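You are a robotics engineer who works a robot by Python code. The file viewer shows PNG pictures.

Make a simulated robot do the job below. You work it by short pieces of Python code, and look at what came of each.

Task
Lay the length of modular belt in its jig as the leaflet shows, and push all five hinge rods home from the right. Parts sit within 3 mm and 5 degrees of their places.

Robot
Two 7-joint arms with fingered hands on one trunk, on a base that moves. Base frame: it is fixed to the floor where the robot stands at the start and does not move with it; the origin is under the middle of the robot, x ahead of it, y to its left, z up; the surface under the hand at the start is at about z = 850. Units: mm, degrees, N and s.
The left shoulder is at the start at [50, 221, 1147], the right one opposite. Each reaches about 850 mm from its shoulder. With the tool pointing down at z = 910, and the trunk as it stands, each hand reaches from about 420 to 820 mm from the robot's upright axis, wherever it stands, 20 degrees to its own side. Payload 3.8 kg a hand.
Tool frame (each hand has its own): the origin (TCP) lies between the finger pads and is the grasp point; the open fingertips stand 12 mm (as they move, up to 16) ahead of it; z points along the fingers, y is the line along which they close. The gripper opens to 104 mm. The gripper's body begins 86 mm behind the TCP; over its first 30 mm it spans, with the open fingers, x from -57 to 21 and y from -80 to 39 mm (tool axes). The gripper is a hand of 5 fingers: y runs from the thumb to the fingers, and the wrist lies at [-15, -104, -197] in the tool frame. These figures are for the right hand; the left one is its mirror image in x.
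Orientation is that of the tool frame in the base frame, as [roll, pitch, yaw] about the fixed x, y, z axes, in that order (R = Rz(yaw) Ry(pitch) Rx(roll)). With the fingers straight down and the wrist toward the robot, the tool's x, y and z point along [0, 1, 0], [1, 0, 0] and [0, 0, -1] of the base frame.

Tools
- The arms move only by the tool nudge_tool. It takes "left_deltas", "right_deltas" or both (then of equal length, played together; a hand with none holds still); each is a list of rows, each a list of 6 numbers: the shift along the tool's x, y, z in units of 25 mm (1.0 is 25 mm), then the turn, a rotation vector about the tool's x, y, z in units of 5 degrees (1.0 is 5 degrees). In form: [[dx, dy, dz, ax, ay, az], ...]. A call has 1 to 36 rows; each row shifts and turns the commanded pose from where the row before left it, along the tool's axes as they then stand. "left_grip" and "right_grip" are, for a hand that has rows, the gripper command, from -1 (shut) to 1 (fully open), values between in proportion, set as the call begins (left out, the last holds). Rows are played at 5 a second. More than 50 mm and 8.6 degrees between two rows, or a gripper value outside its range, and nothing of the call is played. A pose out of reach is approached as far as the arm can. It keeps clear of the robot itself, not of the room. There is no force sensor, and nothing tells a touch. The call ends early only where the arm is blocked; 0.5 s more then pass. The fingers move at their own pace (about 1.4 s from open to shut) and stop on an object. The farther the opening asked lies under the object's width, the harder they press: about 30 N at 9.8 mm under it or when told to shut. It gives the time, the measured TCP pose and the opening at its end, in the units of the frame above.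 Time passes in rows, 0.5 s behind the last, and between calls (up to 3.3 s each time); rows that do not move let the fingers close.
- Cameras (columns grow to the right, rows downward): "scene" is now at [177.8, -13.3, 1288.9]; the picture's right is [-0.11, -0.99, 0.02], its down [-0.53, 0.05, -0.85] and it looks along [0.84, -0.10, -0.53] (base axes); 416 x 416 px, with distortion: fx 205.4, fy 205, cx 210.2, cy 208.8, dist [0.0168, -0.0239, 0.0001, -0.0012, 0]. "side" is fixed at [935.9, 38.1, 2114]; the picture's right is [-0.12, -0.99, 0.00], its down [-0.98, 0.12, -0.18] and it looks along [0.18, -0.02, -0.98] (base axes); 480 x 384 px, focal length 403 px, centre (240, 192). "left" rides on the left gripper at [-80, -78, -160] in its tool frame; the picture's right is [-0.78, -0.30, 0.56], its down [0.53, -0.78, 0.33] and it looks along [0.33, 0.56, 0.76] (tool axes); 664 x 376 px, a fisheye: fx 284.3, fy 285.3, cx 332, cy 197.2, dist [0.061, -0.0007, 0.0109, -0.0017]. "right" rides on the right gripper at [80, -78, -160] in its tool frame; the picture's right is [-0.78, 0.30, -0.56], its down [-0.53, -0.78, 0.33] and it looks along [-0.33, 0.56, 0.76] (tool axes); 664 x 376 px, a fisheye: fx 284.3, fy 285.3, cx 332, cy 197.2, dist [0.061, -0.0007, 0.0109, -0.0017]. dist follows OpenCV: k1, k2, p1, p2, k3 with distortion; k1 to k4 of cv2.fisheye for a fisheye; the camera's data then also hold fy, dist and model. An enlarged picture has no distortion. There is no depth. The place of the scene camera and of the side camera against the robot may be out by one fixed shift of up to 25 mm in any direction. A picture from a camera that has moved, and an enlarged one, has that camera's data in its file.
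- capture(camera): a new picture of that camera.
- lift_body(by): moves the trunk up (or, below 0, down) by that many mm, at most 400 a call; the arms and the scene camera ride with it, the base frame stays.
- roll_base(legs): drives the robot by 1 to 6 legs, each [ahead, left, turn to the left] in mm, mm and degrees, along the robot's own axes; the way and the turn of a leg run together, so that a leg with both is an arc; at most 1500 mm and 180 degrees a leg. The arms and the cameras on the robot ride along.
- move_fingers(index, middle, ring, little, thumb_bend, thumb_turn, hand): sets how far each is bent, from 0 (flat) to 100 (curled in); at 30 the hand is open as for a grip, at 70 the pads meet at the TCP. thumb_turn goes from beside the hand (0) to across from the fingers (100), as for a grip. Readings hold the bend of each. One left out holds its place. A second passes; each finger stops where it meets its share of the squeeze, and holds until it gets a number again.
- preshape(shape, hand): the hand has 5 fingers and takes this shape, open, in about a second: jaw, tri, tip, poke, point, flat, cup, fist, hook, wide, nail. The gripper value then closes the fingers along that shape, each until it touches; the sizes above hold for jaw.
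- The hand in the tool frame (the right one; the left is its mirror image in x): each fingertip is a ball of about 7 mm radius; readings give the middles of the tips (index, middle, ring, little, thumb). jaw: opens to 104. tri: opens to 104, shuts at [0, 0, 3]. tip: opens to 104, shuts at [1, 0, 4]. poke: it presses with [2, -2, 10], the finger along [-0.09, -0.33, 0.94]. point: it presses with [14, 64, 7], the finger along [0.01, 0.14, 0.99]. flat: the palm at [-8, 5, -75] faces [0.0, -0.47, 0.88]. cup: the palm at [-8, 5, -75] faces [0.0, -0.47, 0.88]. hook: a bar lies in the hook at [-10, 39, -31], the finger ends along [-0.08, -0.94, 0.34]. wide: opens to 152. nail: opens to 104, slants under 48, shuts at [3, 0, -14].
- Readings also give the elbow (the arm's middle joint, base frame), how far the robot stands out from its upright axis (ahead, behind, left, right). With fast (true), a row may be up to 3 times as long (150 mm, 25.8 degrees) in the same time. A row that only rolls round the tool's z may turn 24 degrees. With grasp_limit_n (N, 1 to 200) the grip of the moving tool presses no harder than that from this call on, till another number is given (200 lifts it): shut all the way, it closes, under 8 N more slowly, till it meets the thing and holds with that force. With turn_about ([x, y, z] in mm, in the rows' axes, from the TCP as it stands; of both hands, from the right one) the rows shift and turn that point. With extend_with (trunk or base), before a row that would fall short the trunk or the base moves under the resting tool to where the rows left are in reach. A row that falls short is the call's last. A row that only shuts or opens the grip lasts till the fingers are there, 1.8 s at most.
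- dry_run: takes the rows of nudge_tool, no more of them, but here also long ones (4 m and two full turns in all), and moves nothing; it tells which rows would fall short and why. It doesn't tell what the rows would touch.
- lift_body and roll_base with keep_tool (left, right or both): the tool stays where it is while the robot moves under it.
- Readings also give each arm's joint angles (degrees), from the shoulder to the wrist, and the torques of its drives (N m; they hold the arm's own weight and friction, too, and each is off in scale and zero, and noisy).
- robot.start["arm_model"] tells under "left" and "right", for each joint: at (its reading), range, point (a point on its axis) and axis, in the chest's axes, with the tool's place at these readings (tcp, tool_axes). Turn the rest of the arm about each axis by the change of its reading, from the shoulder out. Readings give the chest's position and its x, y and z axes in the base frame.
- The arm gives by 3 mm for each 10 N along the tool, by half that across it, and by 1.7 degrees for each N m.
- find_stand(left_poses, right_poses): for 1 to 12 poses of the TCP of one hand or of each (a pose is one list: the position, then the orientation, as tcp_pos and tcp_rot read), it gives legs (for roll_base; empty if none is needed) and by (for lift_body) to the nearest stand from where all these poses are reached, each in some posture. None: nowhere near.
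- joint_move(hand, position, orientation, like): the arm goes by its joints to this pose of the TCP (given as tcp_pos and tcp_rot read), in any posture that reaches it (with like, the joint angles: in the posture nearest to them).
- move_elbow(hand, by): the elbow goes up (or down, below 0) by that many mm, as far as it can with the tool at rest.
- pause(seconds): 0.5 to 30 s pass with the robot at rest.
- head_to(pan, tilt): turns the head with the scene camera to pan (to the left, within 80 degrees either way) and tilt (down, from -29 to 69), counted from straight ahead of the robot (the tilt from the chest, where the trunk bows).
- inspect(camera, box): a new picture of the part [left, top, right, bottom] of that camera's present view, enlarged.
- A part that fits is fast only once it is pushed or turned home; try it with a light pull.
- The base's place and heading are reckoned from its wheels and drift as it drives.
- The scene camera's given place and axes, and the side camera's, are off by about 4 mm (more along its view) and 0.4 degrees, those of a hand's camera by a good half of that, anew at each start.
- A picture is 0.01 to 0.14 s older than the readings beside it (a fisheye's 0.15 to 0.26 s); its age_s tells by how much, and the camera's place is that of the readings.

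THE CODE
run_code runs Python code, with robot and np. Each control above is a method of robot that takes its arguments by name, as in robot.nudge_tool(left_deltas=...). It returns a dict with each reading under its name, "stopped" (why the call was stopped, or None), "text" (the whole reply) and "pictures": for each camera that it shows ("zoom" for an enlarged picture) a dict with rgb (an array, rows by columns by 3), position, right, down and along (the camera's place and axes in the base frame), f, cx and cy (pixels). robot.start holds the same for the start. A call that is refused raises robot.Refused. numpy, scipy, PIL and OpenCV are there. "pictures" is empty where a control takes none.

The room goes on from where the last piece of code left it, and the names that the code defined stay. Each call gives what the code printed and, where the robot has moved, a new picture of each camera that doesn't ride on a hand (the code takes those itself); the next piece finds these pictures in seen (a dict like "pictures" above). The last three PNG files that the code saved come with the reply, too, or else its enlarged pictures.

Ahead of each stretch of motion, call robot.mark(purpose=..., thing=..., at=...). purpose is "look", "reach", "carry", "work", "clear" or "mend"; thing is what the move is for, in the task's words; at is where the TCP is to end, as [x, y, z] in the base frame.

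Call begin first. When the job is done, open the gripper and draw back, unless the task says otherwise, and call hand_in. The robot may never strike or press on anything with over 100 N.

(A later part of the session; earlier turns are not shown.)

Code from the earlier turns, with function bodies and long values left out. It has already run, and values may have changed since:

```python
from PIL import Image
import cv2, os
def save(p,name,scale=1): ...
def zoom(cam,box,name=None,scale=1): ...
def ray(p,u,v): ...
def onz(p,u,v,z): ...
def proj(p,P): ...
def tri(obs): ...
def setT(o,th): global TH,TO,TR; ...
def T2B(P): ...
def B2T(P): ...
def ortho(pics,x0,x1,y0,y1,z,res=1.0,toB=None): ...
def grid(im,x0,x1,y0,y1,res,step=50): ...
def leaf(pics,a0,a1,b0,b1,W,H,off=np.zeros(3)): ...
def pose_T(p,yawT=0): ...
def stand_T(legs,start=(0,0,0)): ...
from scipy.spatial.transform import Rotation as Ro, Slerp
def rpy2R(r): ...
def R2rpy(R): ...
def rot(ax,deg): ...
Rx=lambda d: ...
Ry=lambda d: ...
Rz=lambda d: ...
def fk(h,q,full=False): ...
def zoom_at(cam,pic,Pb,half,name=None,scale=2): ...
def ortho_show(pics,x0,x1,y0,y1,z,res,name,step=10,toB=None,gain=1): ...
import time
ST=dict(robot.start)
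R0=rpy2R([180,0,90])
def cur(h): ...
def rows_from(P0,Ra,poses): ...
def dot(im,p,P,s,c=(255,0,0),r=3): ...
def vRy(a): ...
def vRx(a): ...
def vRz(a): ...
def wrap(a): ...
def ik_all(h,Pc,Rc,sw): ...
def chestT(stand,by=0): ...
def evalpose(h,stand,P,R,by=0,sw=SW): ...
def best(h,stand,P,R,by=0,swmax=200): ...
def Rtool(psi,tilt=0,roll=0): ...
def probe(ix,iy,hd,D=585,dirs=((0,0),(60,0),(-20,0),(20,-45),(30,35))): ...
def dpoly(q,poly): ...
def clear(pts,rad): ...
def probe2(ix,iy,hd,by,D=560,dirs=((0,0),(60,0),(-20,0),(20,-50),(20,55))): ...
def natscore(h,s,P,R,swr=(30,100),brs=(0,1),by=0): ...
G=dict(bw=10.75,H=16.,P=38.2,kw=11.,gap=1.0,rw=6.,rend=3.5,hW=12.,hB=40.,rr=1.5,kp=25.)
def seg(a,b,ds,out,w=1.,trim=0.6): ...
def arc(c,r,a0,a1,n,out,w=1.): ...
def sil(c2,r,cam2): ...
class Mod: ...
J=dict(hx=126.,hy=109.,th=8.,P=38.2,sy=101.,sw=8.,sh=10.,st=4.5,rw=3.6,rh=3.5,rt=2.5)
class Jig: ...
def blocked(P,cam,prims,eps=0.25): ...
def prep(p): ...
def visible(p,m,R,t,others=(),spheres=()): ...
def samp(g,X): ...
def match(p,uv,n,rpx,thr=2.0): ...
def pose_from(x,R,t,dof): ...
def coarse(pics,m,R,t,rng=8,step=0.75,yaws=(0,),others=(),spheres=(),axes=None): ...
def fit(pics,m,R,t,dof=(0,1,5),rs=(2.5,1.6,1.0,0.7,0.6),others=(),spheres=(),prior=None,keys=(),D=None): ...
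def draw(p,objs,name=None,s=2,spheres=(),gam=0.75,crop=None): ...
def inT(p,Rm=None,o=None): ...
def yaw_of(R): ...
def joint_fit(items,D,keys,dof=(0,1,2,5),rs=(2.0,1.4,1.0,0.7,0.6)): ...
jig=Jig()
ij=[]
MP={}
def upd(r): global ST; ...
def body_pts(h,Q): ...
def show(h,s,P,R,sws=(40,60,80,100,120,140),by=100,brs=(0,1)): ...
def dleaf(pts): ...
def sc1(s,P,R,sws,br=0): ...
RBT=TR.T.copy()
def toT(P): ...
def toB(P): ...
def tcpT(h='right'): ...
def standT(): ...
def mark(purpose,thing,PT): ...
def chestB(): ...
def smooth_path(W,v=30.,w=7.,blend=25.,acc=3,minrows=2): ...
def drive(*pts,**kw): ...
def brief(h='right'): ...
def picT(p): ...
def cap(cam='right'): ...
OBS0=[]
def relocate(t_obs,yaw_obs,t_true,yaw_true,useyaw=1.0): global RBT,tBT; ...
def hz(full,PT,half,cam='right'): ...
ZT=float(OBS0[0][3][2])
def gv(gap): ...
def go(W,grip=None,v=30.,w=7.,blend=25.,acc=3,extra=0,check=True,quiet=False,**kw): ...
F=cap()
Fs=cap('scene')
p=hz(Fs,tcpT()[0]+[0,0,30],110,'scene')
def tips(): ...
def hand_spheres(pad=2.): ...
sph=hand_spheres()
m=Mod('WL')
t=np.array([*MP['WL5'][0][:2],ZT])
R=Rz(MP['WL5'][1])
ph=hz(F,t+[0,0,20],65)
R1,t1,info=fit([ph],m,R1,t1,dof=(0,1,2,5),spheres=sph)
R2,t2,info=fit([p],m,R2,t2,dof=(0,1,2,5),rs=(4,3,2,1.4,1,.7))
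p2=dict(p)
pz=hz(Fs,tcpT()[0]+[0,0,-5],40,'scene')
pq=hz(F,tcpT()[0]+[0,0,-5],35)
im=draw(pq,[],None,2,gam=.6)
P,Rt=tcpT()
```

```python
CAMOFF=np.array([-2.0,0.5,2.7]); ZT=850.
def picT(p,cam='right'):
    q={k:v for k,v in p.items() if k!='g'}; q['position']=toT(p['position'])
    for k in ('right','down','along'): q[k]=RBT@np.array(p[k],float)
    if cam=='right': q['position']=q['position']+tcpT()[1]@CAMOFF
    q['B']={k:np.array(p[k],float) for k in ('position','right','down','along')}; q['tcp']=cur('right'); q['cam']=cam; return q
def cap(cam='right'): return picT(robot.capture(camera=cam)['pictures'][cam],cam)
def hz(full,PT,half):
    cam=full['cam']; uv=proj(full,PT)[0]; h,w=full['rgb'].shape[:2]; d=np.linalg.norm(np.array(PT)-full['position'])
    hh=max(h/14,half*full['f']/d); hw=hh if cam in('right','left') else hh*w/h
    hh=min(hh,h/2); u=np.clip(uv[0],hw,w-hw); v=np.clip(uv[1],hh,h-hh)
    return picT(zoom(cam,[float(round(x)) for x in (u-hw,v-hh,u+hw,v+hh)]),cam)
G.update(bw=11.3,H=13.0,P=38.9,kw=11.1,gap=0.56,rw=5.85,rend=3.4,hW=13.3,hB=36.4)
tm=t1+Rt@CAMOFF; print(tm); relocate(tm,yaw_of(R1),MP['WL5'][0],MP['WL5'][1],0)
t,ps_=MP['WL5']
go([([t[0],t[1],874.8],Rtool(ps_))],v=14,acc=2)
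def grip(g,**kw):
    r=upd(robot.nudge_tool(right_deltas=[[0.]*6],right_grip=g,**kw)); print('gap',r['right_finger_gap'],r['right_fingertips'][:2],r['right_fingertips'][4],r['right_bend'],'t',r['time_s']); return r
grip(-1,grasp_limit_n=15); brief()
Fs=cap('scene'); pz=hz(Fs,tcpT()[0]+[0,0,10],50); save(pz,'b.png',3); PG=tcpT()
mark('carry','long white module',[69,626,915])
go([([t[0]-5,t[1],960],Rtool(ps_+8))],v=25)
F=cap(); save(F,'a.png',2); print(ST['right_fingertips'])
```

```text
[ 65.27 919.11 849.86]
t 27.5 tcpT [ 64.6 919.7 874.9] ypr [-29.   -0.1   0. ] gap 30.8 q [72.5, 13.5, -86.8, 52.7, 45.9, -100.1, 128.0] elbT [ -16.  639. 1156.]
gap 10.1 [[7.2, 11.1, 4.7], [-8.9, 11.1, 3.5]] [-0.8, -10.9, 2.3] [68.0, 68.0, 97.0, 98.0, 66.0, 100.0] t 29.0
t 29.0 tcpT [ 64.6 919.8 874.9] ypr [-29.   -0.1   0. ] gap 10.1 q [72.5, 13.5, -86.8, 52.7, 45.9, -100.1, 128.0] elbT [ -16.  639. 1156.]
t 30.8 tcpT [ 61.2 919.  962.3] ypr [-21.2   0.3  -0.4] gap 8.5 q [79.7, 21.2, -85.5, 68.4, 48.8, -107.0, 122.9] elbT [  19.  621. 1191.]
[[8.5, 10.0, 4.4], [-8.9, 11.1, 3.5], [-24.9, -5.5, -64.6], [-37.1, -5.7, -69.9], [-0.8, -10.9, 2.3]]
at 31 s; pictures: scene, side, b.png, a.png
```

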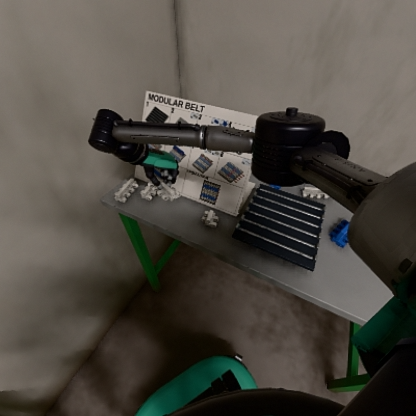

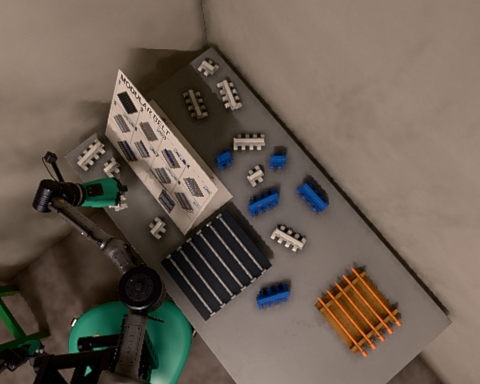

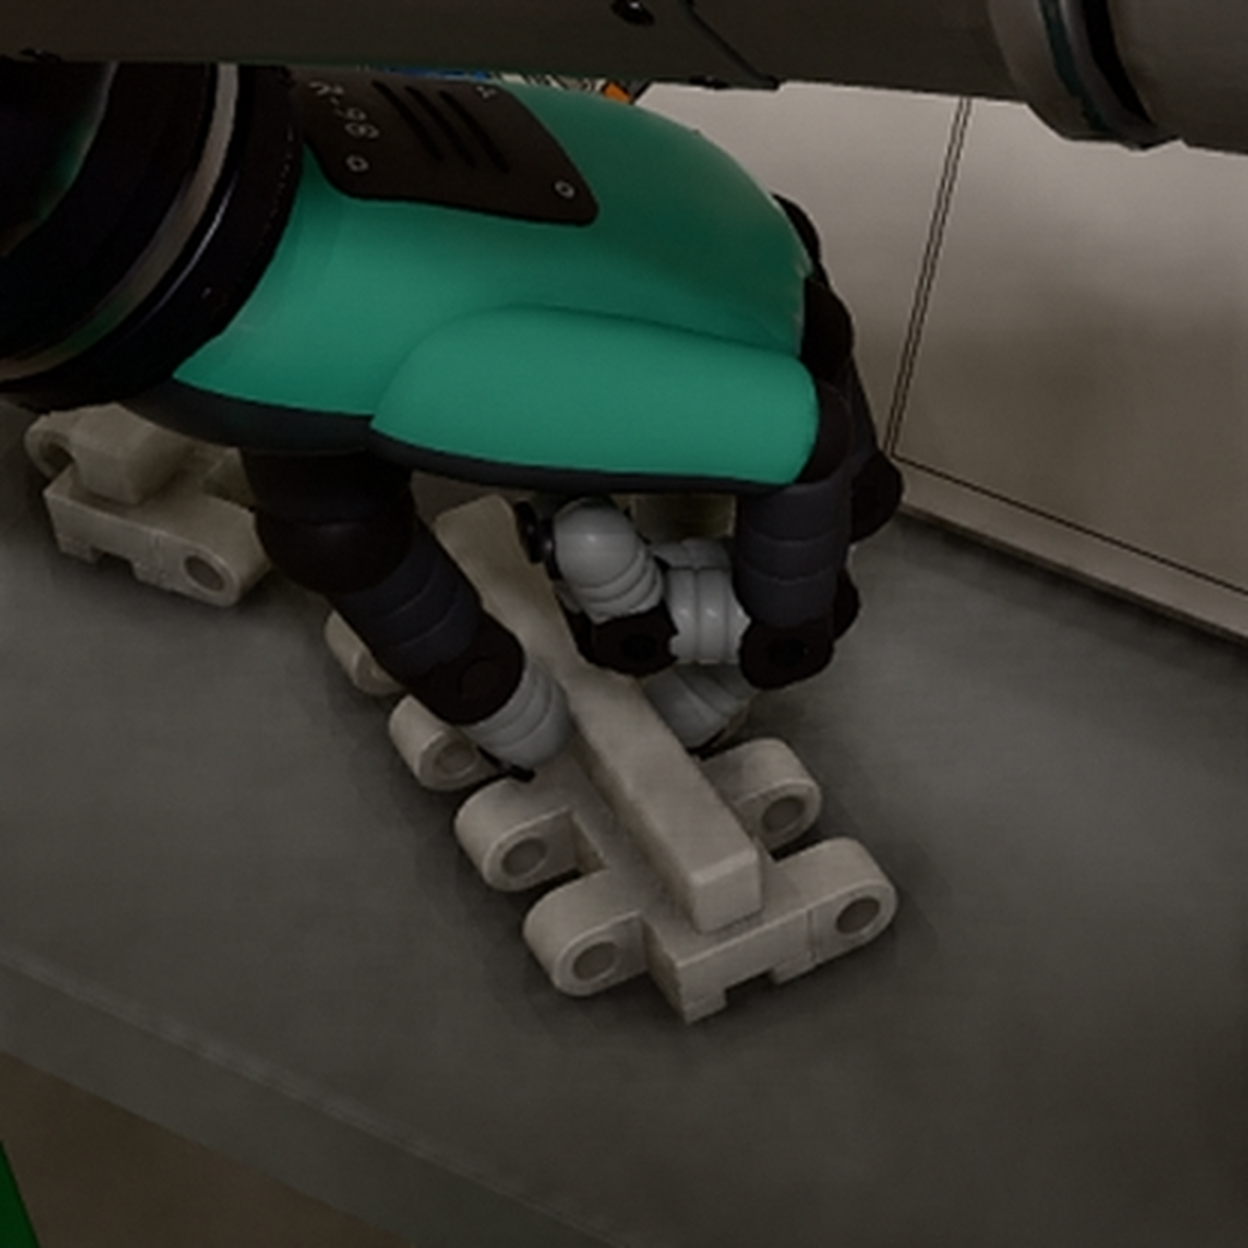

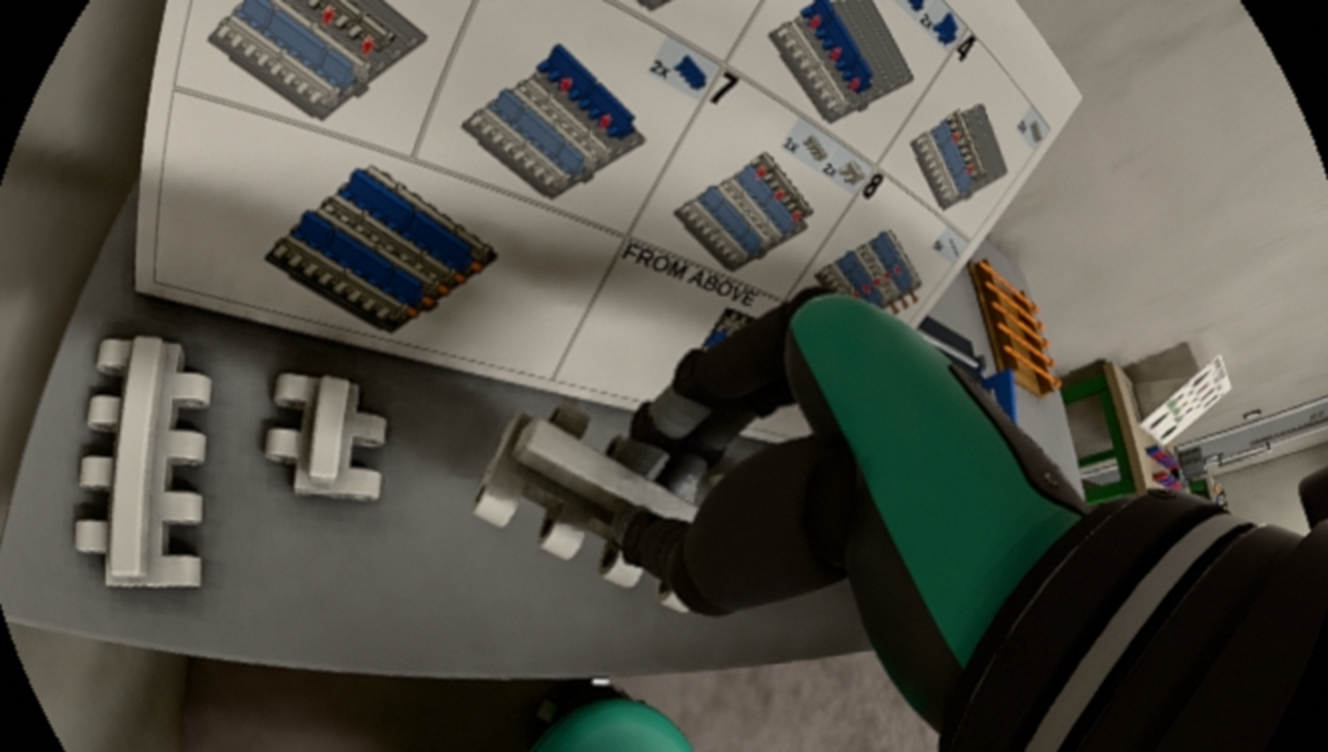

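```python
POLY_C=np.array([(606,522),(630,502),(690,512),(652,482),(660,462),(625,440),(630,402),(670,380),(676,350),(718,338),(785,290),(830,286),(905,312),(1100,490),(1328,470),(1328,752),(930,752),(875,665),(845,585),(760,618),(700,622),(665,606),(636,577),(608,556)])/2
POLY_O=np.array([(592,560),(610,535),(680,548),(700,490),(660,475),(655,455),(622,445),(622,415),(655,378),(682,360),(690,328),(785,290),(830,286),(905,312),(1100,490),(1328,470),(1328,752),(930,752),(875,665),(845,585),(760,625),(715,648),(660,628),(605,612)])/2
def addmask(p,full,poly):
    h,w=p['rgb'].shape[:2]; M=np.zeros(full['rgb'].shape[:2],np.uint8); cv2.fillPoly(M,[np.round(poly*16).astype(np.int32)],1,shift=4)
    if p is full: p['mask']=M>0; return p
    u,v=np.meshgrid(np.arange(0,w,4)+2.,np.arange(0,h,4)+2.)
    d=((u-p['cx'])/p['f']).reshape(-1,1)*p['right']+((v-p['cy'])/p['f']).reshape(-1,1)*p['down']+p['along']
    uv=proj(full,full['position']+100*d); k=M[np.clip(uv[:,1].astype(int),0,M.shape[0]-1),np.clip(uv[:,0].astype(int),0,M.shape[1]-1)].reshape(u.shape)
    p['mask']=cv2.resize(k,(w,h),interpolation=cv2.INTER_NEAREST)>0; return p
def inhand(m,Rm,tm,F=None,name='a.png',rng=3,others=(),do_coarse=True):
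    "Rm,tm: guess of module pose in tool frame"
    F=F or cap(); P,R=tcpT(); R1,t1=R@Rm,R@tm+P
    c=t1+R1@[0,8 if m.n==4 else 0,14 if m.kind[0]=='W' else 22]
    p=addmask(hz(F,c,55 if m.n==4 else 42),F,POLY_C)
    if do_coarse: R1,t1=coarse([p],m,R1,t1,rng=rng,step=.6,yaws=(-2,0,2),axes=np.array([p['right'],p['down']]))
    R1,t1,info=fit([p],m,R1,t1,dof=range(6),rs=(2.5,1.8,1.2,.8,.6,.5),prior=(.1,.1,.1,.05,.05,.05))
    if name: draw(p,[(m,R1,t1)],name,1.6)
    Rm2,tm2=R.T@R1,R.T@(t1-P)
    print('in hand: t',tm2.round(2),'rot(world-ish ypr)',Ro.from_matrix(R0@Rm2).as_euler('ZYX',degrees=True).round(2),info)
    return Rm2,tm2,p
m=Mod('WL'); Rm,tm,p=inhand(m,R0.T,np.array([0,0,24.8]))
OBS0.append([[p],m,tcpT()[1]@Rm,tcpT()[1]@tm+tcpT()[0],(),()])
t=np.array([*MP['WL5'][0][:2],ZT]); R=Rz(MP['WL5'][1])
R2,t2=coarse([pz],m,R,t+[-12.8,-4,8],rng=6,step=.8); R2,t2,info=fit([pz],m,R2,t2,dof=(0,1,2,5),rs=(3,2,1.4,1,.7)); print('scene',t2-t,info)
p2=dict(pz); p2['position']=pz['position']-(t2-t); P,Rt=PG
im=draw(p2,[(m,R2,t)],None,3,gam=.55)
for y in range(-60,61,10):
    for z in range(-70,21,10):
        uv=proj(p2,P+Rt@[0,y,z])[0]*3; cv2.circle(im,(int(uv[0]),int(uv[1])),4 if y==0 or z==0 else 2,(0,255,0),-1)
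for z in np.arange(-25,11.):
    uv=proj(p2,P+Rt@[0,-32.2,z])[0]*3; cv2.circle(im,(int(uv[0]),int(uv[1])),2,(0,160,255),-1)
Image.fromarray(im).save('b.png')
```

```text
in hand: t [-0.07 -0.32 27.58] rot(world-ish ypr) [ 1.61  2.89 -1.16] {'n': 219, 'used': 209, 'med': 0.112, 'inl': 0.83}
scene [-14.33  -3.38  10.29] {'n': 437, 'used': 369, 'med': 0.192, 'inl': 0.62}
at 31 s; pictures: a.png, b.png
```

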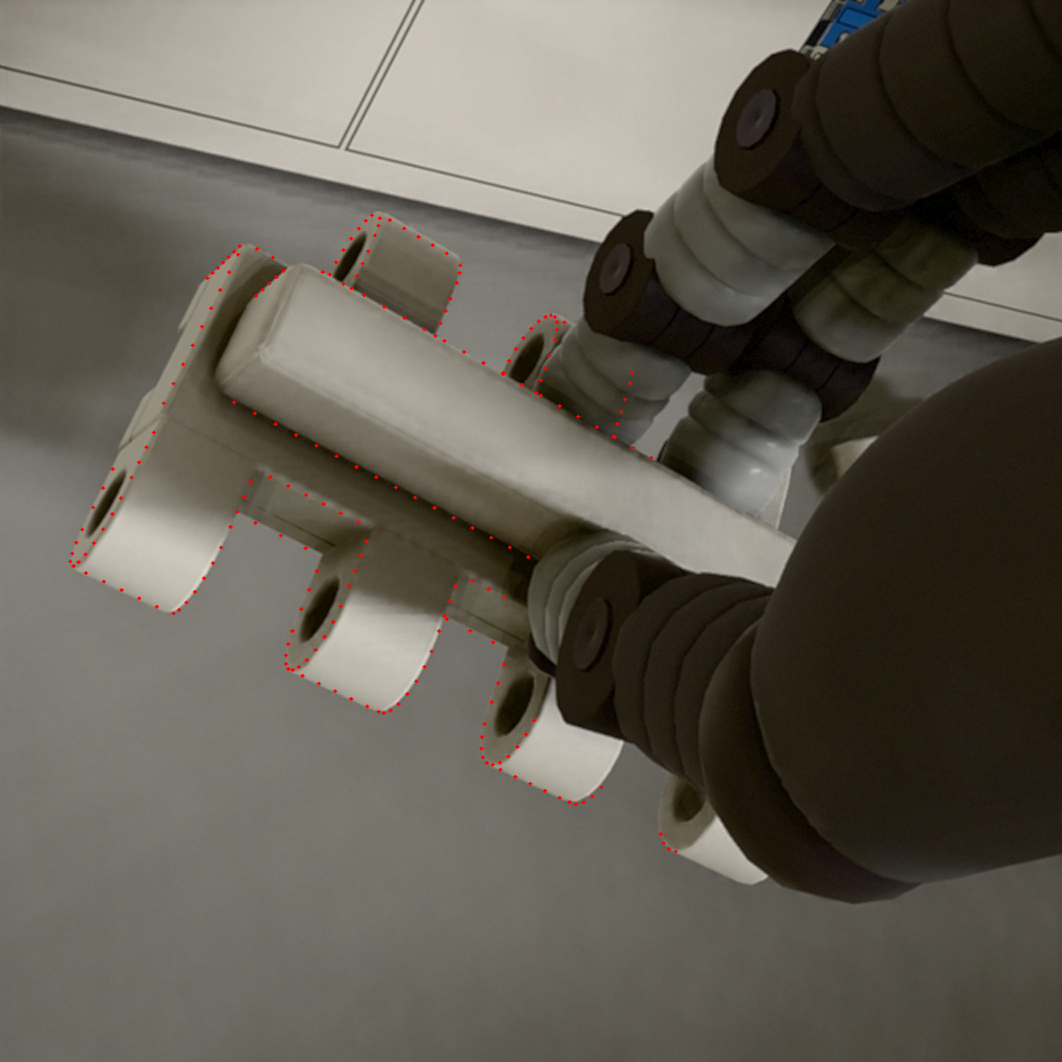

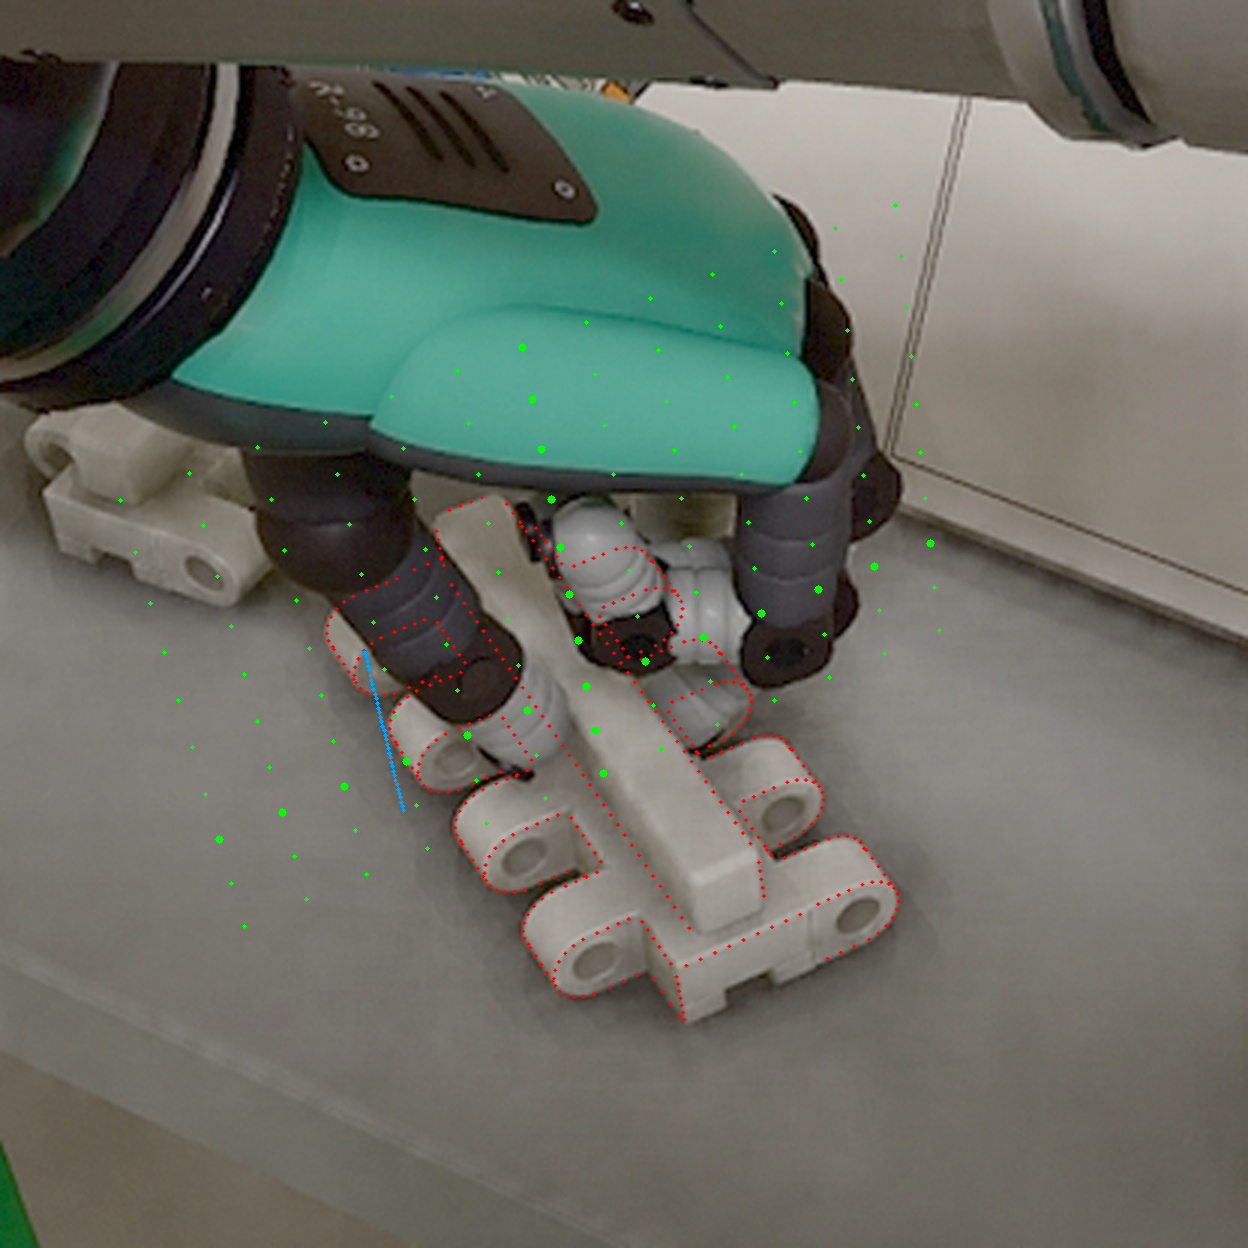

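```python
MOUNTS=[]
def mount_obs(B,tcp):
    P,R=tcp; return R.T@(B['position']-P), R.T@np.stack([B['right'],B['down'],B['along']],1)
MOUNTS.append(mount_obs({k:np.array(v) for k,v in robot.start['pictures']['right'].items() if k in('position','right','down','along')},(np.array(robot.start['right_tcp_pos']),rpy2R(robot.start['right_tcp_rot']))))
MOUNTS.append(mount_obs(F['B'],F['tcp']))
for o in OBS0: q=o[0][0]; print(mount_obs(q['B'],q['tcp'])[0])
for a,b in MOUNTS: print(a,np.degrees(Ro.from_matrix(MOUNTS[0][1].T@b).as_rotvec()))
print(MOUNTS[0][1].T)
```

```text
[  79.73  -76.89 -159.72]
[  79.73  -76.89 -159.72]
[  79.73  -76.89 -159.72]
[  80.99  -78.06 -162.84]
[  80.88  -76.99 -159.37]
[  80.5  -76.9 -161.8] [0. 0. 0.]
[  80.88  -76.99 -159.37] [ 0.13 -0.12  0.03]
[[-0.78  0.3  -0.56]
 [-0.53 -0.78  0.33]
 [-0.34  0.55  0.76]]
at 31 s; pictures: none, as the robot has not moved
```

```python
MT=np.array([80.2,-77.2,-159.9]); MR=Ro.from_matrix([m_[1] for m_ in MOUNTS]).mean().as_matrix(); CAMOFF=np.array([-1.4,0,-0.1]); ZT=852.7
_cc={'key':None}
def cur(h):
    if h!='right': return np.array(ST[h+'_tcp_pos'],float),rpy2R(ST[h+'_tcp_rot'])
    if _cc['key']!=ST['time_s']:
        p=robot.capture(camera='right')['pictures']['right']
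        Rc=Ro.from_matrix(np.stack([p['right'],p['down'],p['along']],1)).as_matrix(); R=Rc@MR.T; P=np.array(p['position'])-R@MT
        _cc.update(key=ST['time_s'],v=(P,R))
        MOUNTS.append(mount_obs(p,(np.array(ST['right_tcp_pos']),rpy2R(ST['right_tcp_rot']))))
    return _cc['v']
brief(); m=Mod('WL'); Rm,tm,p=inhand(m,Rm,tm-[0,0,2.7])
def place_pose(Rm,tm,pos,yaw,dz=0):
    R=Rz(yaw)@Rm.T; return np.array(pos,float)+[0,0,dz]-R@tm,R
JT=np.array([164.3,576.3,ZT+40]); JY=0.41; JP=38.1
def slot(row,yc): return JT+Rz(JY)@np.array([(row-3.5)*JP,yc,0])
def pathcheck(W,s=None,sws=(50,70,90,110),n=6):
    s=s or standT(); out=[]
    for (Pa,Ra),(Pb,Rb) in zip(W[:-1],W[1:]):
        sl=Slerp([0,1],Ro.from_matrix([Ra,Rb]))
        for f in np.linspace(0,1,n+1)[1:]:
            P=np.array(Pa)*(1-f)+np.array(Pb)*f; e=evalpose('right',s,P,sl(f).as_matrix(),100,np.array(sws,float))
            if e is None: print(P.round(0),'out of reach'); continue
            k=e['br']==0; print(P.round(0),' | '.join('sw%d jm %.0f lf %.0f'%(a,b,c) for a,b,c in zip(e['sw'][k],e['jm'][k],e['dl'][k])),'wall %.0f'%e['dw'][k].min(),e['Q'][k][len(sws)//2].round(0))
def swivel():
    P,R=tcpT(); cp,cr=chestT(standT(),100); sw=np.arange(0,200,2.); Q=ik_all('right',cr.T@(P-cp),cr.T@R,sw); d=np.abs(Q-np.array(ST['right_joint angles'])).sum(2); return sw[np.unravel_index(d.argmin(),d.shape)[0]]
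print('swivel',swivel())
Pp,Rp=place_pose(Rm,tm,slot(1,50),JY,35)
for s in ((-396,522,58),(-470,440,58),(-450,400,58),(-420,380,58)):
    print(s); show('right',s,Pp,Rp,sws=(60,75,90),brs=(0,)); show('right',s,Pp-[0,100,0],Rp,sws=(60,75,90),brs=(0,))
```

```text
t 30.8 tcpT [ 61.8 919.7 961.7] ypr [-21.1   0.3  -0.3] gap 8.5 q [79.7, 21.2, -85.5, 68.4, 48.8, -107.0, 122.9] elbT [  19.  621. 1191.]
in hand: t [-0.47 -1.19 24.16] rot(world-ish ypr) [ 1.55  2.84 -1.27] {'n': 219, 'used': 205, 'med': 0.104, 'inl': 0.79}
swivel 84.0
(-396, 522, 58)
   sw 60.0 br 0 [ -12.   57.   -5.  142.   13. -108.   94.] jm 2 leaf 134 wall 509 self 101 [   6.  287. 1091.]
   sw 75.0 br 0 [  -7.   72.  -13.  142.   23. -104.  107.] jm 2 leaf 134 wall 507 self 98 [  46.  292. 1152.]
   sw 90.0 br 0 [ 37.  85. -59. 142.  32. -97. 119.] jm 2 leaf 134 wall 481 self 97 [  72.  310. 1218.]
   out of reach
(-470, 440, 58)
   sw 60.0 br 0 [  18.   55.  -24.  120.   17. -103.   89.] jm 12 leaf 134 wall 509 self 193 [ -33.  284. 1089.]
   sw 75.0 br 0 [ 33.  66. -43. 120.  28. -99. 100.] jm 16 leaf 134 wall 509 self 197 [  -2.  282. 1147.]
   sw 90.0 br 0 [ 68.  73. -83. 120.  38. -92. 111.] jm 23 leaf 134 wall 509 self 198 [  17.  292. 1209.]
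   sw 60.0 br 0 [-20.  54.  12. 134.  16. -98.  82.] jm 10 leaf 202 wall 522 self 164 [ -84.  186. 1090.]
   sw 75.0 br 0 [-27.  68.  13. 134.  25. -93.  94.] jm 10 leaf 202 wall 522 self 164 [ -49.  179. 1151.]
   sw 90.0 br 0 [-48.  82.  29. 134.  32. -87. 106.] jm 10 leaf 202 wall 522 self 163 [ -23.  188. 1217.]
(-450, 400, 58)
   sw 60.0 br 0 [  30.   51.  -36.  116.   17. -106.   93.] jm 9 leaf 134 wall 509 self 196 [  -6.  286. 1089.]
   sw 75.0 br 0 [  48.   60.  -58.  116.   29. -102.  104.] jm 13 leaf 134 wall 509 self 201 [  24.  286. 1146.]
   sw 90.0 br 0 [ 75.  64. -89. 116.  39. -95. 114.] jm 20 leaf 134 wall 509 self 202 [  41.  297. 1207.]
   sw 60.0 br 0 [  -5.   57.   -5.  132.   16. -103.   88.] jm 12 leaf 202 wall 522 self 156 [ -38.  184. 1088.]
   sw 75.0 br 0 [  1.  71. -15. 132.  26. -98. 100.] jm 12 leaf 202 wall 522 self 157 [  -4.  182. 1149.]
   sw 90.0 br 0 [ 37.  83. -55. 132.  34. -92. 112.] jm 12 leaf 202 wall 522 self 155 [  20.  193. 1214.]
(-420, 380, 58)
   sw 60.0 br 0 [  36.   48.  -44.  115.   17. -110.   97.] jm 5 leaf 134 wall 509 self 186 [  25.  291. 1089.]
   sw 75.0 br 0 [  53.   56.  -64.  115.   30. -105.  108.] jm 10 leaf 134 wall 499 self 191 [  54.  294. 1145.]
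   sw 90.0 br 0 [ 78.  59. -92. 115.  41. -98. 118.] jm 17 leaf 134 wall 483 self 193 [  70.  306. 1206.]
   sw 60.0 br 0 [   5.   57.  -17.  133.   15. -108.   93.] jm 7 leaf 202 wall 522 self 139 [   3.  188. 1087.]
   sw 75.0 br 0 [  18.   70.  -34.  133.   26. -103.  106.] jm 11 leaf 202 wall 515 self 139 [  38.  190. 1147.]
   sw 90.0 br 0 [ 63.  78. -81. 133.  35. -97. 117.] jm 11 leaf 202 wall 492 self 137 [  61.  204. 1213.]
at 31 s; pictures: a.png
```

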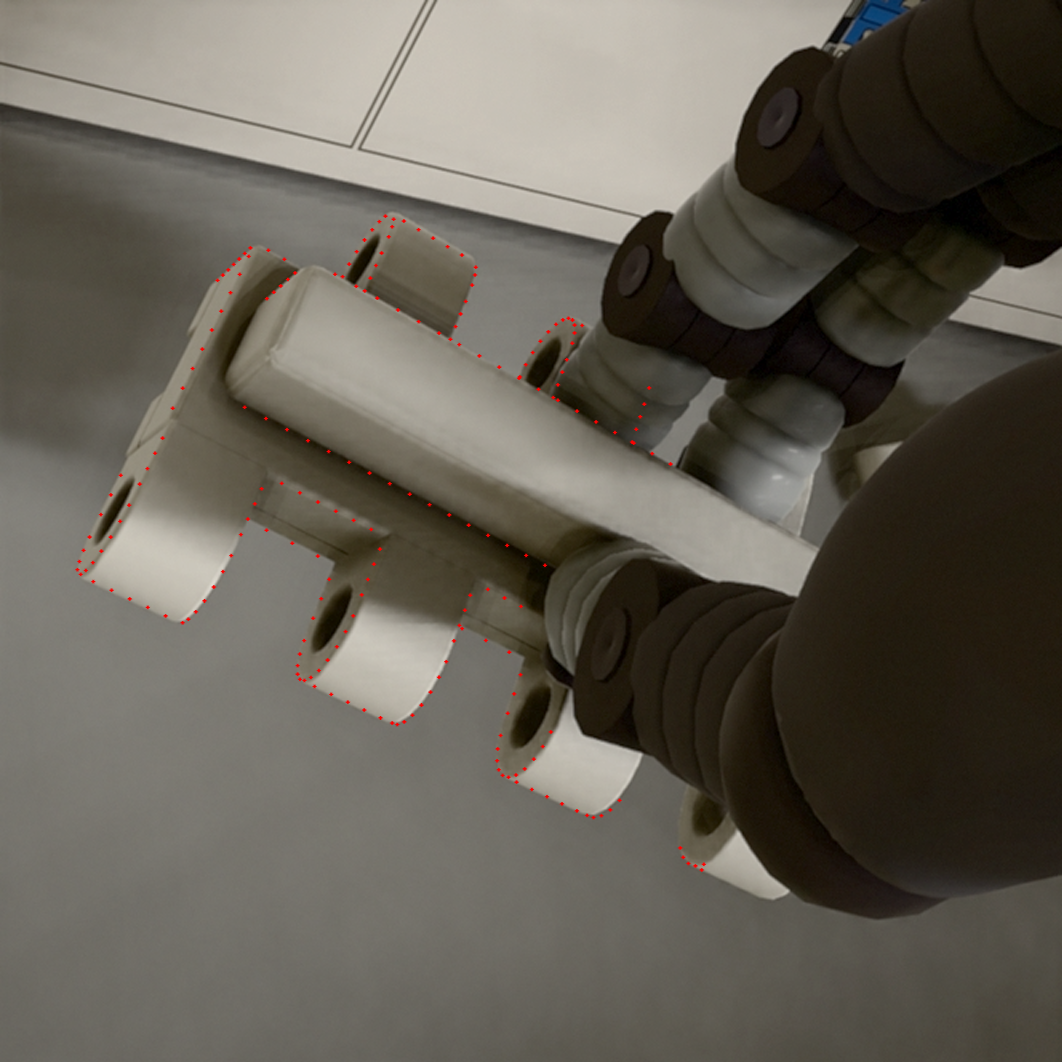

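```python
drive((-480,400))
Pp,Rp=place_pose(Rm,tm,slot(1,50),JY,32)
P,R=tcpT()
go([([45,700,962],Rp),(Pp,Rp)],v=32)
F=cap(); save(F,'a.png',2)
```

```text
drive [[-149.0, 6.0, 0.0]] -> [-479.5  399.9   57.6] t 32.8
t 34.9 tcpT [ 67.8 624.9 950.9] ypr [-1.2 -2.5  1.5] gap 8.4 q [76.2, 65.9, -89.3, 111.8, 40.1, -90.6, 110.1] elbT [  11.  289. 1213.]
at 35 s; pictures: scene, side, a.png
```

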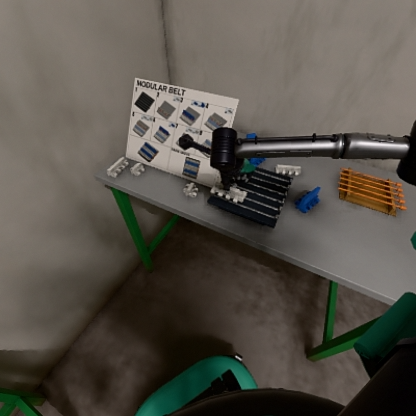

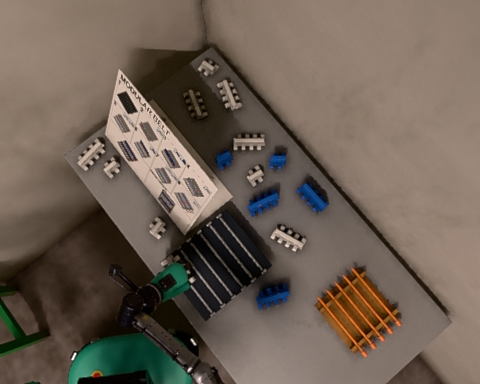

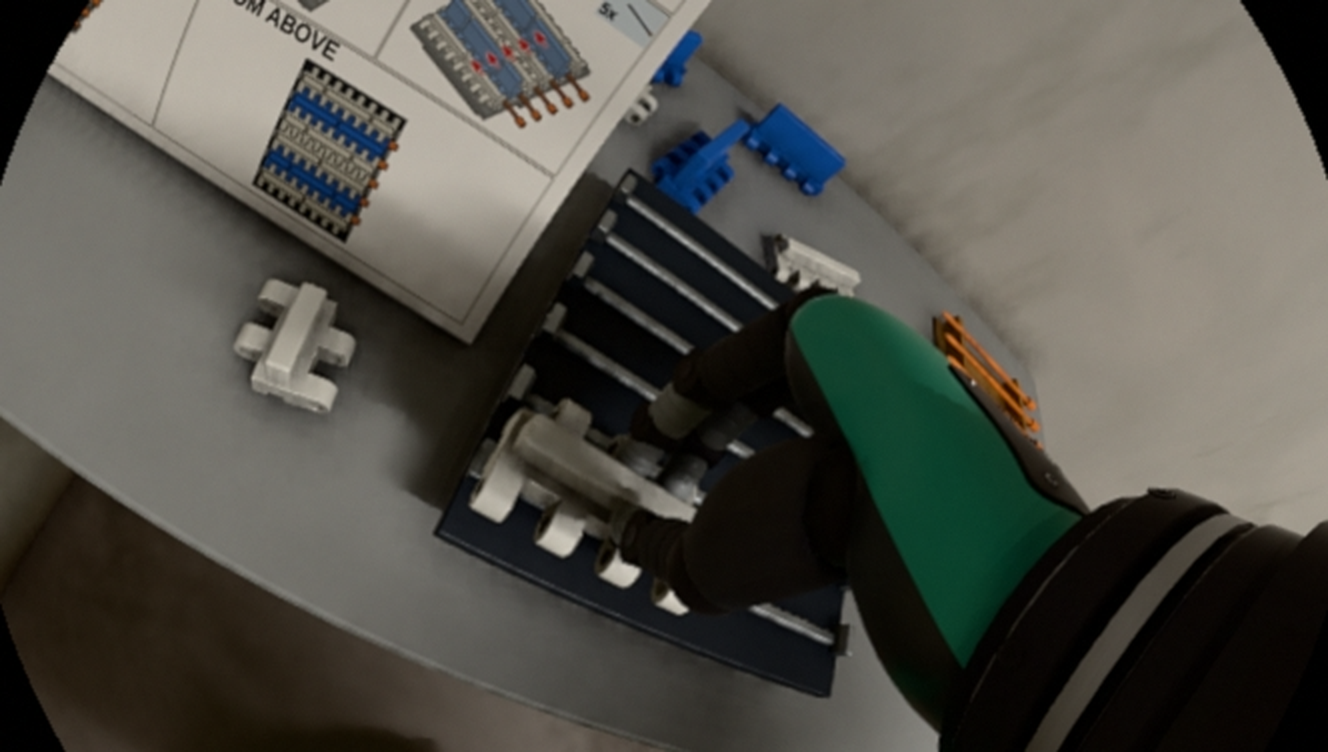

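```python
Rm,tm,ph=inhand(m,Rm,tm,F,name=None,do_coarse=False)
P,R=tcpT(); held=(m,R@Rm,R@tm+P)
pts_=[slot(1,95),slot(3,90),slot(5.3,70),slot(0.7,-70),slot(0.6,20)]
pj=[addmask(hz(F,q,52),F,POLY_C) for q in pts_]
Rj,tj=coarse(pj,jig,Rz(JY),JT,rng=6,step=.8,others=[held]); Rj,tj,info=fit(pj,jig,Rj,tj,dof=(0,1,2,5),rs=(4,3,2,1.2,.8,.6),others=[held]); print(tj-JT,yaw_of(Rj),info)
Rj6,tj6,info=fit(pj,jig,Rj,tj,dof=range(6),rs=(1.2,.8,.6),others=[held]); print(tj6-JT,Ro.from_matrix(Rj6).as_euler('ZYX',degrees=True),info)
ims=[draw(q,[(jig,Rj6,tj6),held],None,1.2,gam=.55) for q in pj]
Image.fromarray(np.concatenate([np.concatenate(ims[:2],1),np.concatenate(ims[2:4],1)])).save('a.png')
Fs=cap('scene'); ps=hz(Fs,slot(1.5,50)+[0,0,15],75); save(ps,'b.png',3)
```

```text
in hand: t [ 0.31 -1.08 23.92] rot(world-ish ypr) [-0.09  1.61 -0.77] {'n': 227, 'used': 216, 'med': 0.11, 'inl': 0.86}
[ 2.76 -6.61  1.73] 0.3464410093960634 {'n': 731, 'used': 635, 'med': 0.154, 'inl': 0.69}
[ 2.69 -6.58  1.85] [ 0.32  0.11 -0.07] {'n': 733, 'used': 636, 'med': 0.138, 'inl': 0.7}
at 35 s; pictures: a.png, b.png
```

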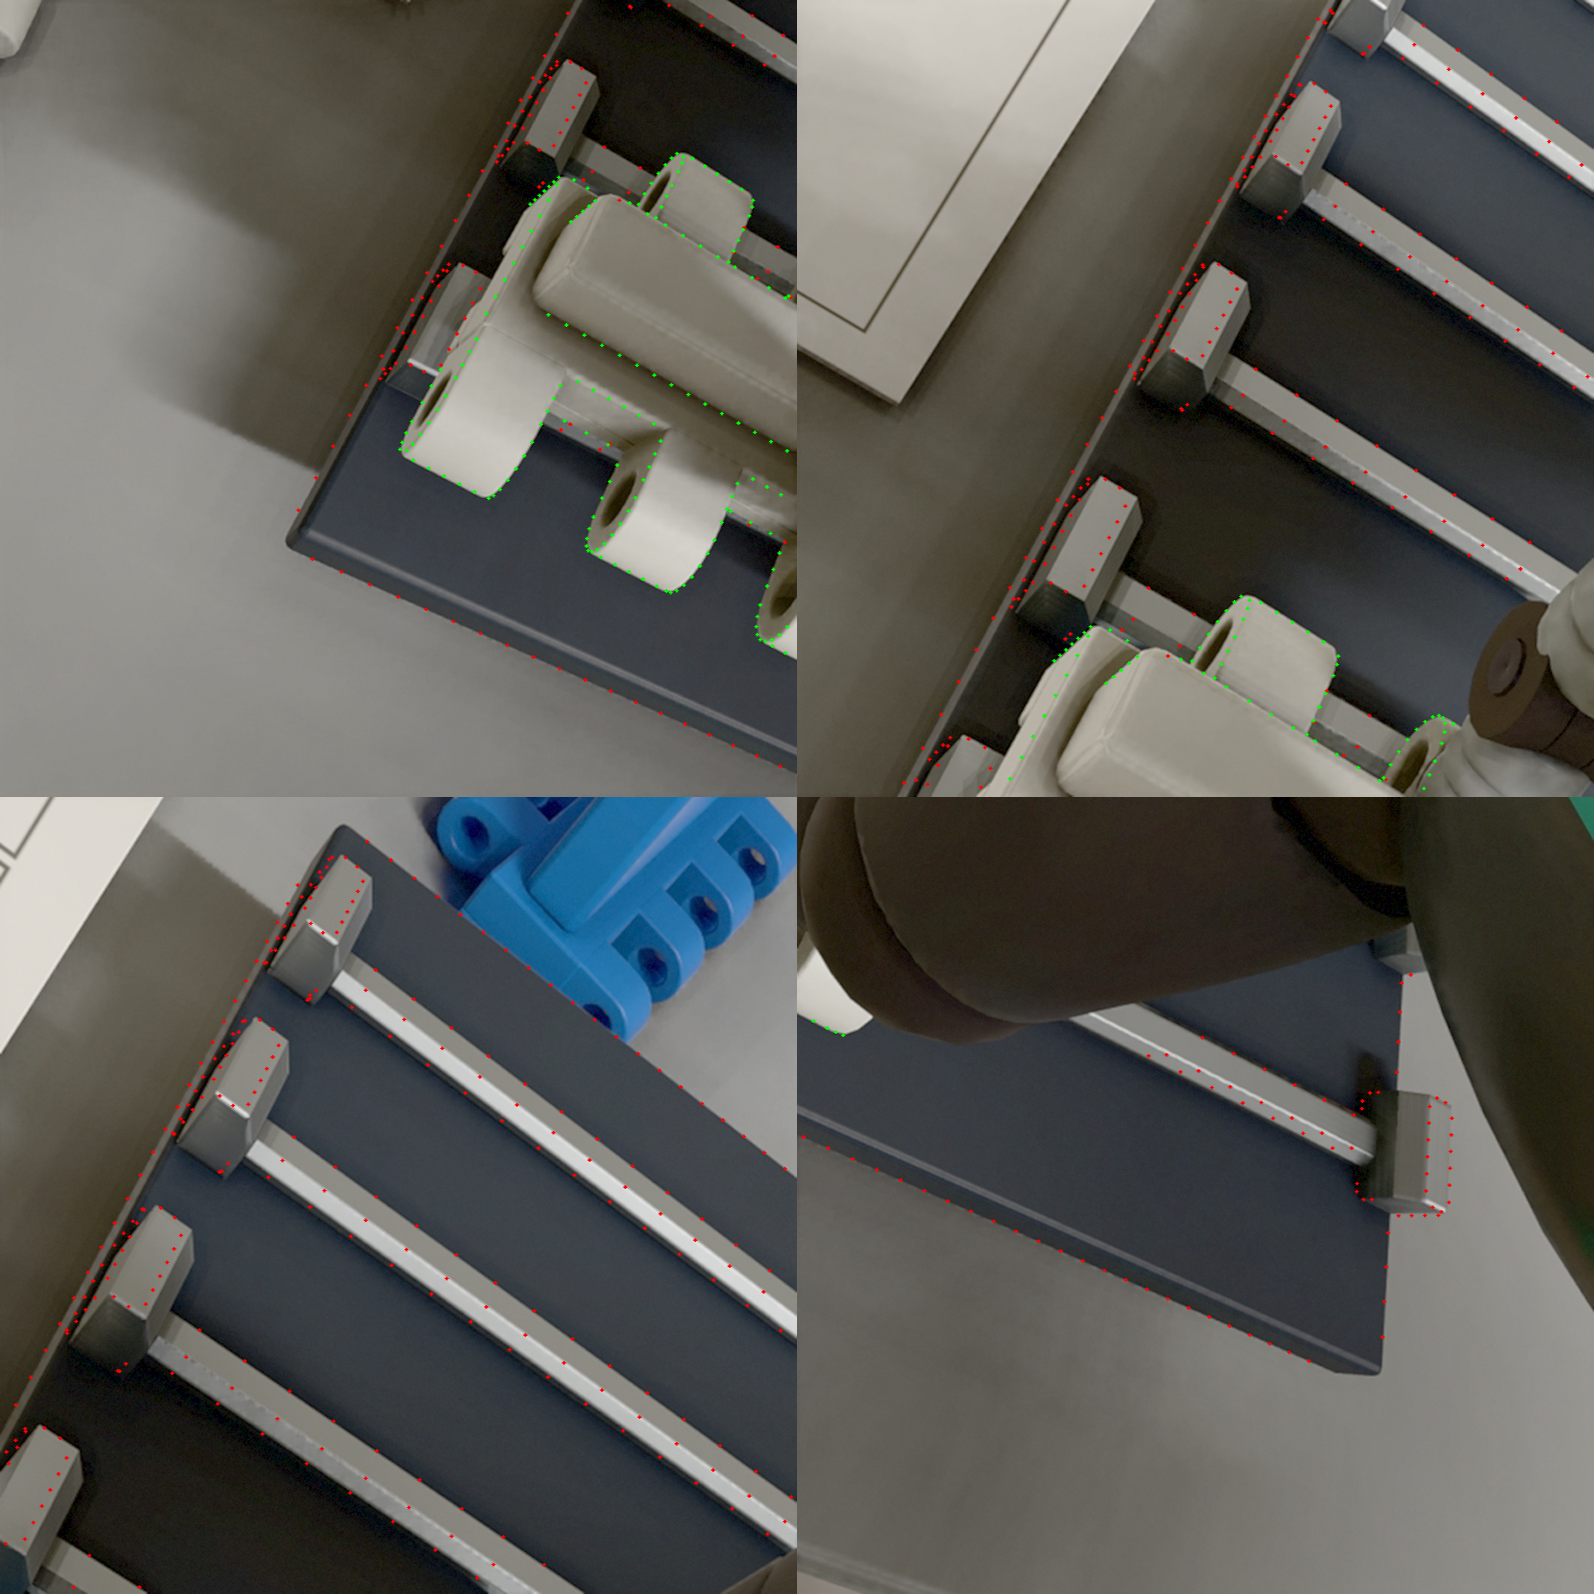

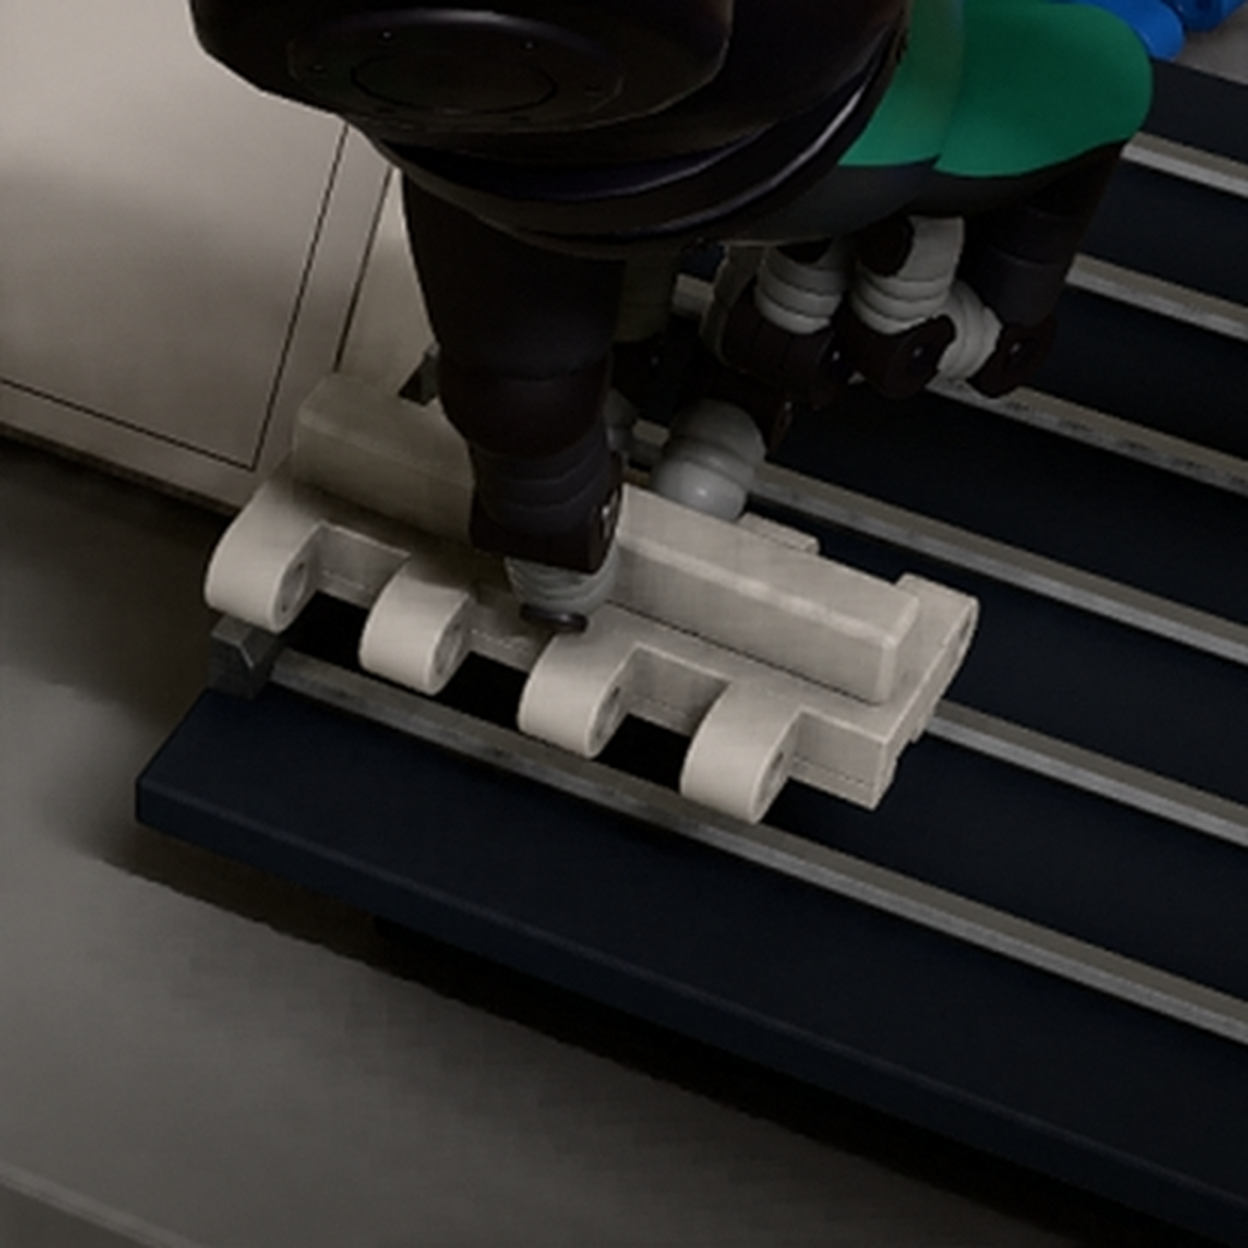

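```python
J.update(so=108.,h1=5.,rw=2.9,rt=2.4,rh=4.,hy=108.6,sy=101.,st=4.5,P=38.1,hx=125.6)
class Jig:
    kind='J'
    def prims(s):
        B=[((-J['hx'],-J['hy'],-J['th']),(J['hx'],J['hy'],0))]
        for i in range(6):
            x=(i-2.5)*J['P']; B.append(((x-J['rt'],-J['sy'],0),(x+J['rt'],J['sy'],J['rh'])))
            for sy in (-1,1):
                ys=sorted([sy*(J['so']-J['st']),sy*J['so']]); B.append(((x-J['sw'],ys[0],0),(x+J['sw'],ys[1],J['sh'])))
                ys=sorted([sy*J['sy'],sy*J['so']]); B.append(((x-J['sw'],ys[0],0),(x+J['sw'],ys[1],J['h1'])))
        return B,[]
    def edges(s,cam):
        o=[]; hx,hy=J['hx'],J['hy']
        for sg in (-1,1):
            z=-J['th'] if cam[0]*sg>hx else 0; seg((sg*hx,-hy+3,z),(sg*hx,hy-3,z),60,o,0.4)
            z=-J['th'] if cam[1]*sg>hy else 0; seg((-hx+3,sg*hy,z),(hx-3,sg*hy,z),60,o,0.3)
        for i in range(6):
            x=(i-2.5)*J['P']
            for sx in (-1,1):
                near=(cam[0]-x)*sx>0
                seg((x+sx*J['rw'],-J['sy']+2,0),(x+sx*J['rw'],J['sy']-2,0),50,o,0.3 if near else 0.)
                seg((x+sx*J['rt'],-J['sy']+2,J['rh']),(x+sx*J['rt'],J['sy']-2,J['rh']),50,o,0. if near else 0.7)
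            for sy in (-1,1):
                y0=sy*(J['so']-J['st']); y1=sy*J['so']; h=J['sh']; w=J['sw']; yi=sy*J['sy']; h1=J['h1']
                seg((x-w,y1,h),(x+w,y1,h),10,o); seg((x-w,y0,h),(x+w,y0,h),10,o,0.6); seg((x-w,y1,0),(x+w,y1,0),8,o,0.5)
                ch=(cam[1]-yi)*-sy*(h-h1)+(cam[2]-h1)*abs(y0-yi)>0; inn=(cam[1]-yi)*sy<0
                seg((x-w,yi,h1),(x+w,yi,h1),10,o,0.8 if (ch and not inn) else 0.)
                for sx in (-1,1):
                    seg((x+sx*w,y0,h),(x+sx*w,y1,h),3,o); seg((x+sx*w,y1,0),(x+sx*w,y1,h),5,o)
                    seg((x+sx*w,yi,0),(x+sx*w,yi,h1),2,o,0.5); seg((x+sx*w,yi,h1),(x+sx*w,y0,h),4,o,0.8 if ch else 0.)
                    seg((x+sx*w,yi,0),(x+sx*4,yi,0),2,o,0.4 if inn else 0.); seg((x+sx*w,yi,0),(x+sx*w,y1,0),4,o,0.4)
        return np.concatenate(o)
jig=Jig()
IJ=[[pj,jig,Rj,tj+[0,-0.9,0],[held],()],[ij[0][0],jig,ij[0][2],ij[0][3]+[0,0,3],(),()],[ij[1][0],jig,ij[1][2],ij[1][3],(),()]]
t0=time.time(); print(joint_fit(IJ,J,['hx','hy','th','sy','sw','sh','st','rw','rh','rt','so','h1'],dof=range(6),rs=(1.6,1.1,.8,.6)),{k:round(float(v),2) for k,v in J.items()},time.time()-t0)
for it in IJ: print(it[3],Ro.from_matrix(it[2]).as_euler('ZYX',degrees=True))
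ims=[draw(q,[(jig,IJ[0][2],IJ[0][3]),held],None,1.2,gam=.55) for q in pj]
Image.fromarray(np.concatenate([np.concatenate(ims[:2],1),np.concatenate(ims[2:4],1)])).save('a.png')
```

```text
0.06605075935541273 {'hx': 125.59, 'hy': 108.34, 'th': 9.88, 'P': 38.1, 'sy': 100.82, 'sw': 8.07, 'sh': 11.17, 'st': 5.02, 'rw': 2.37, 'rh': 3.52, 'rt': 2.49, 'so': 108.29, 'h1': 7.26} 67.1092677116394
[166.61 569.18 894.96] [0.34 0.05 0.12]
[164.42 576.3  899.42] [ 0.41  0.56 -0.12]
[163.4  581.71 903.75] [ 0.58  0.26 -0.2 ]
at 35 s; pictures: a.png
```

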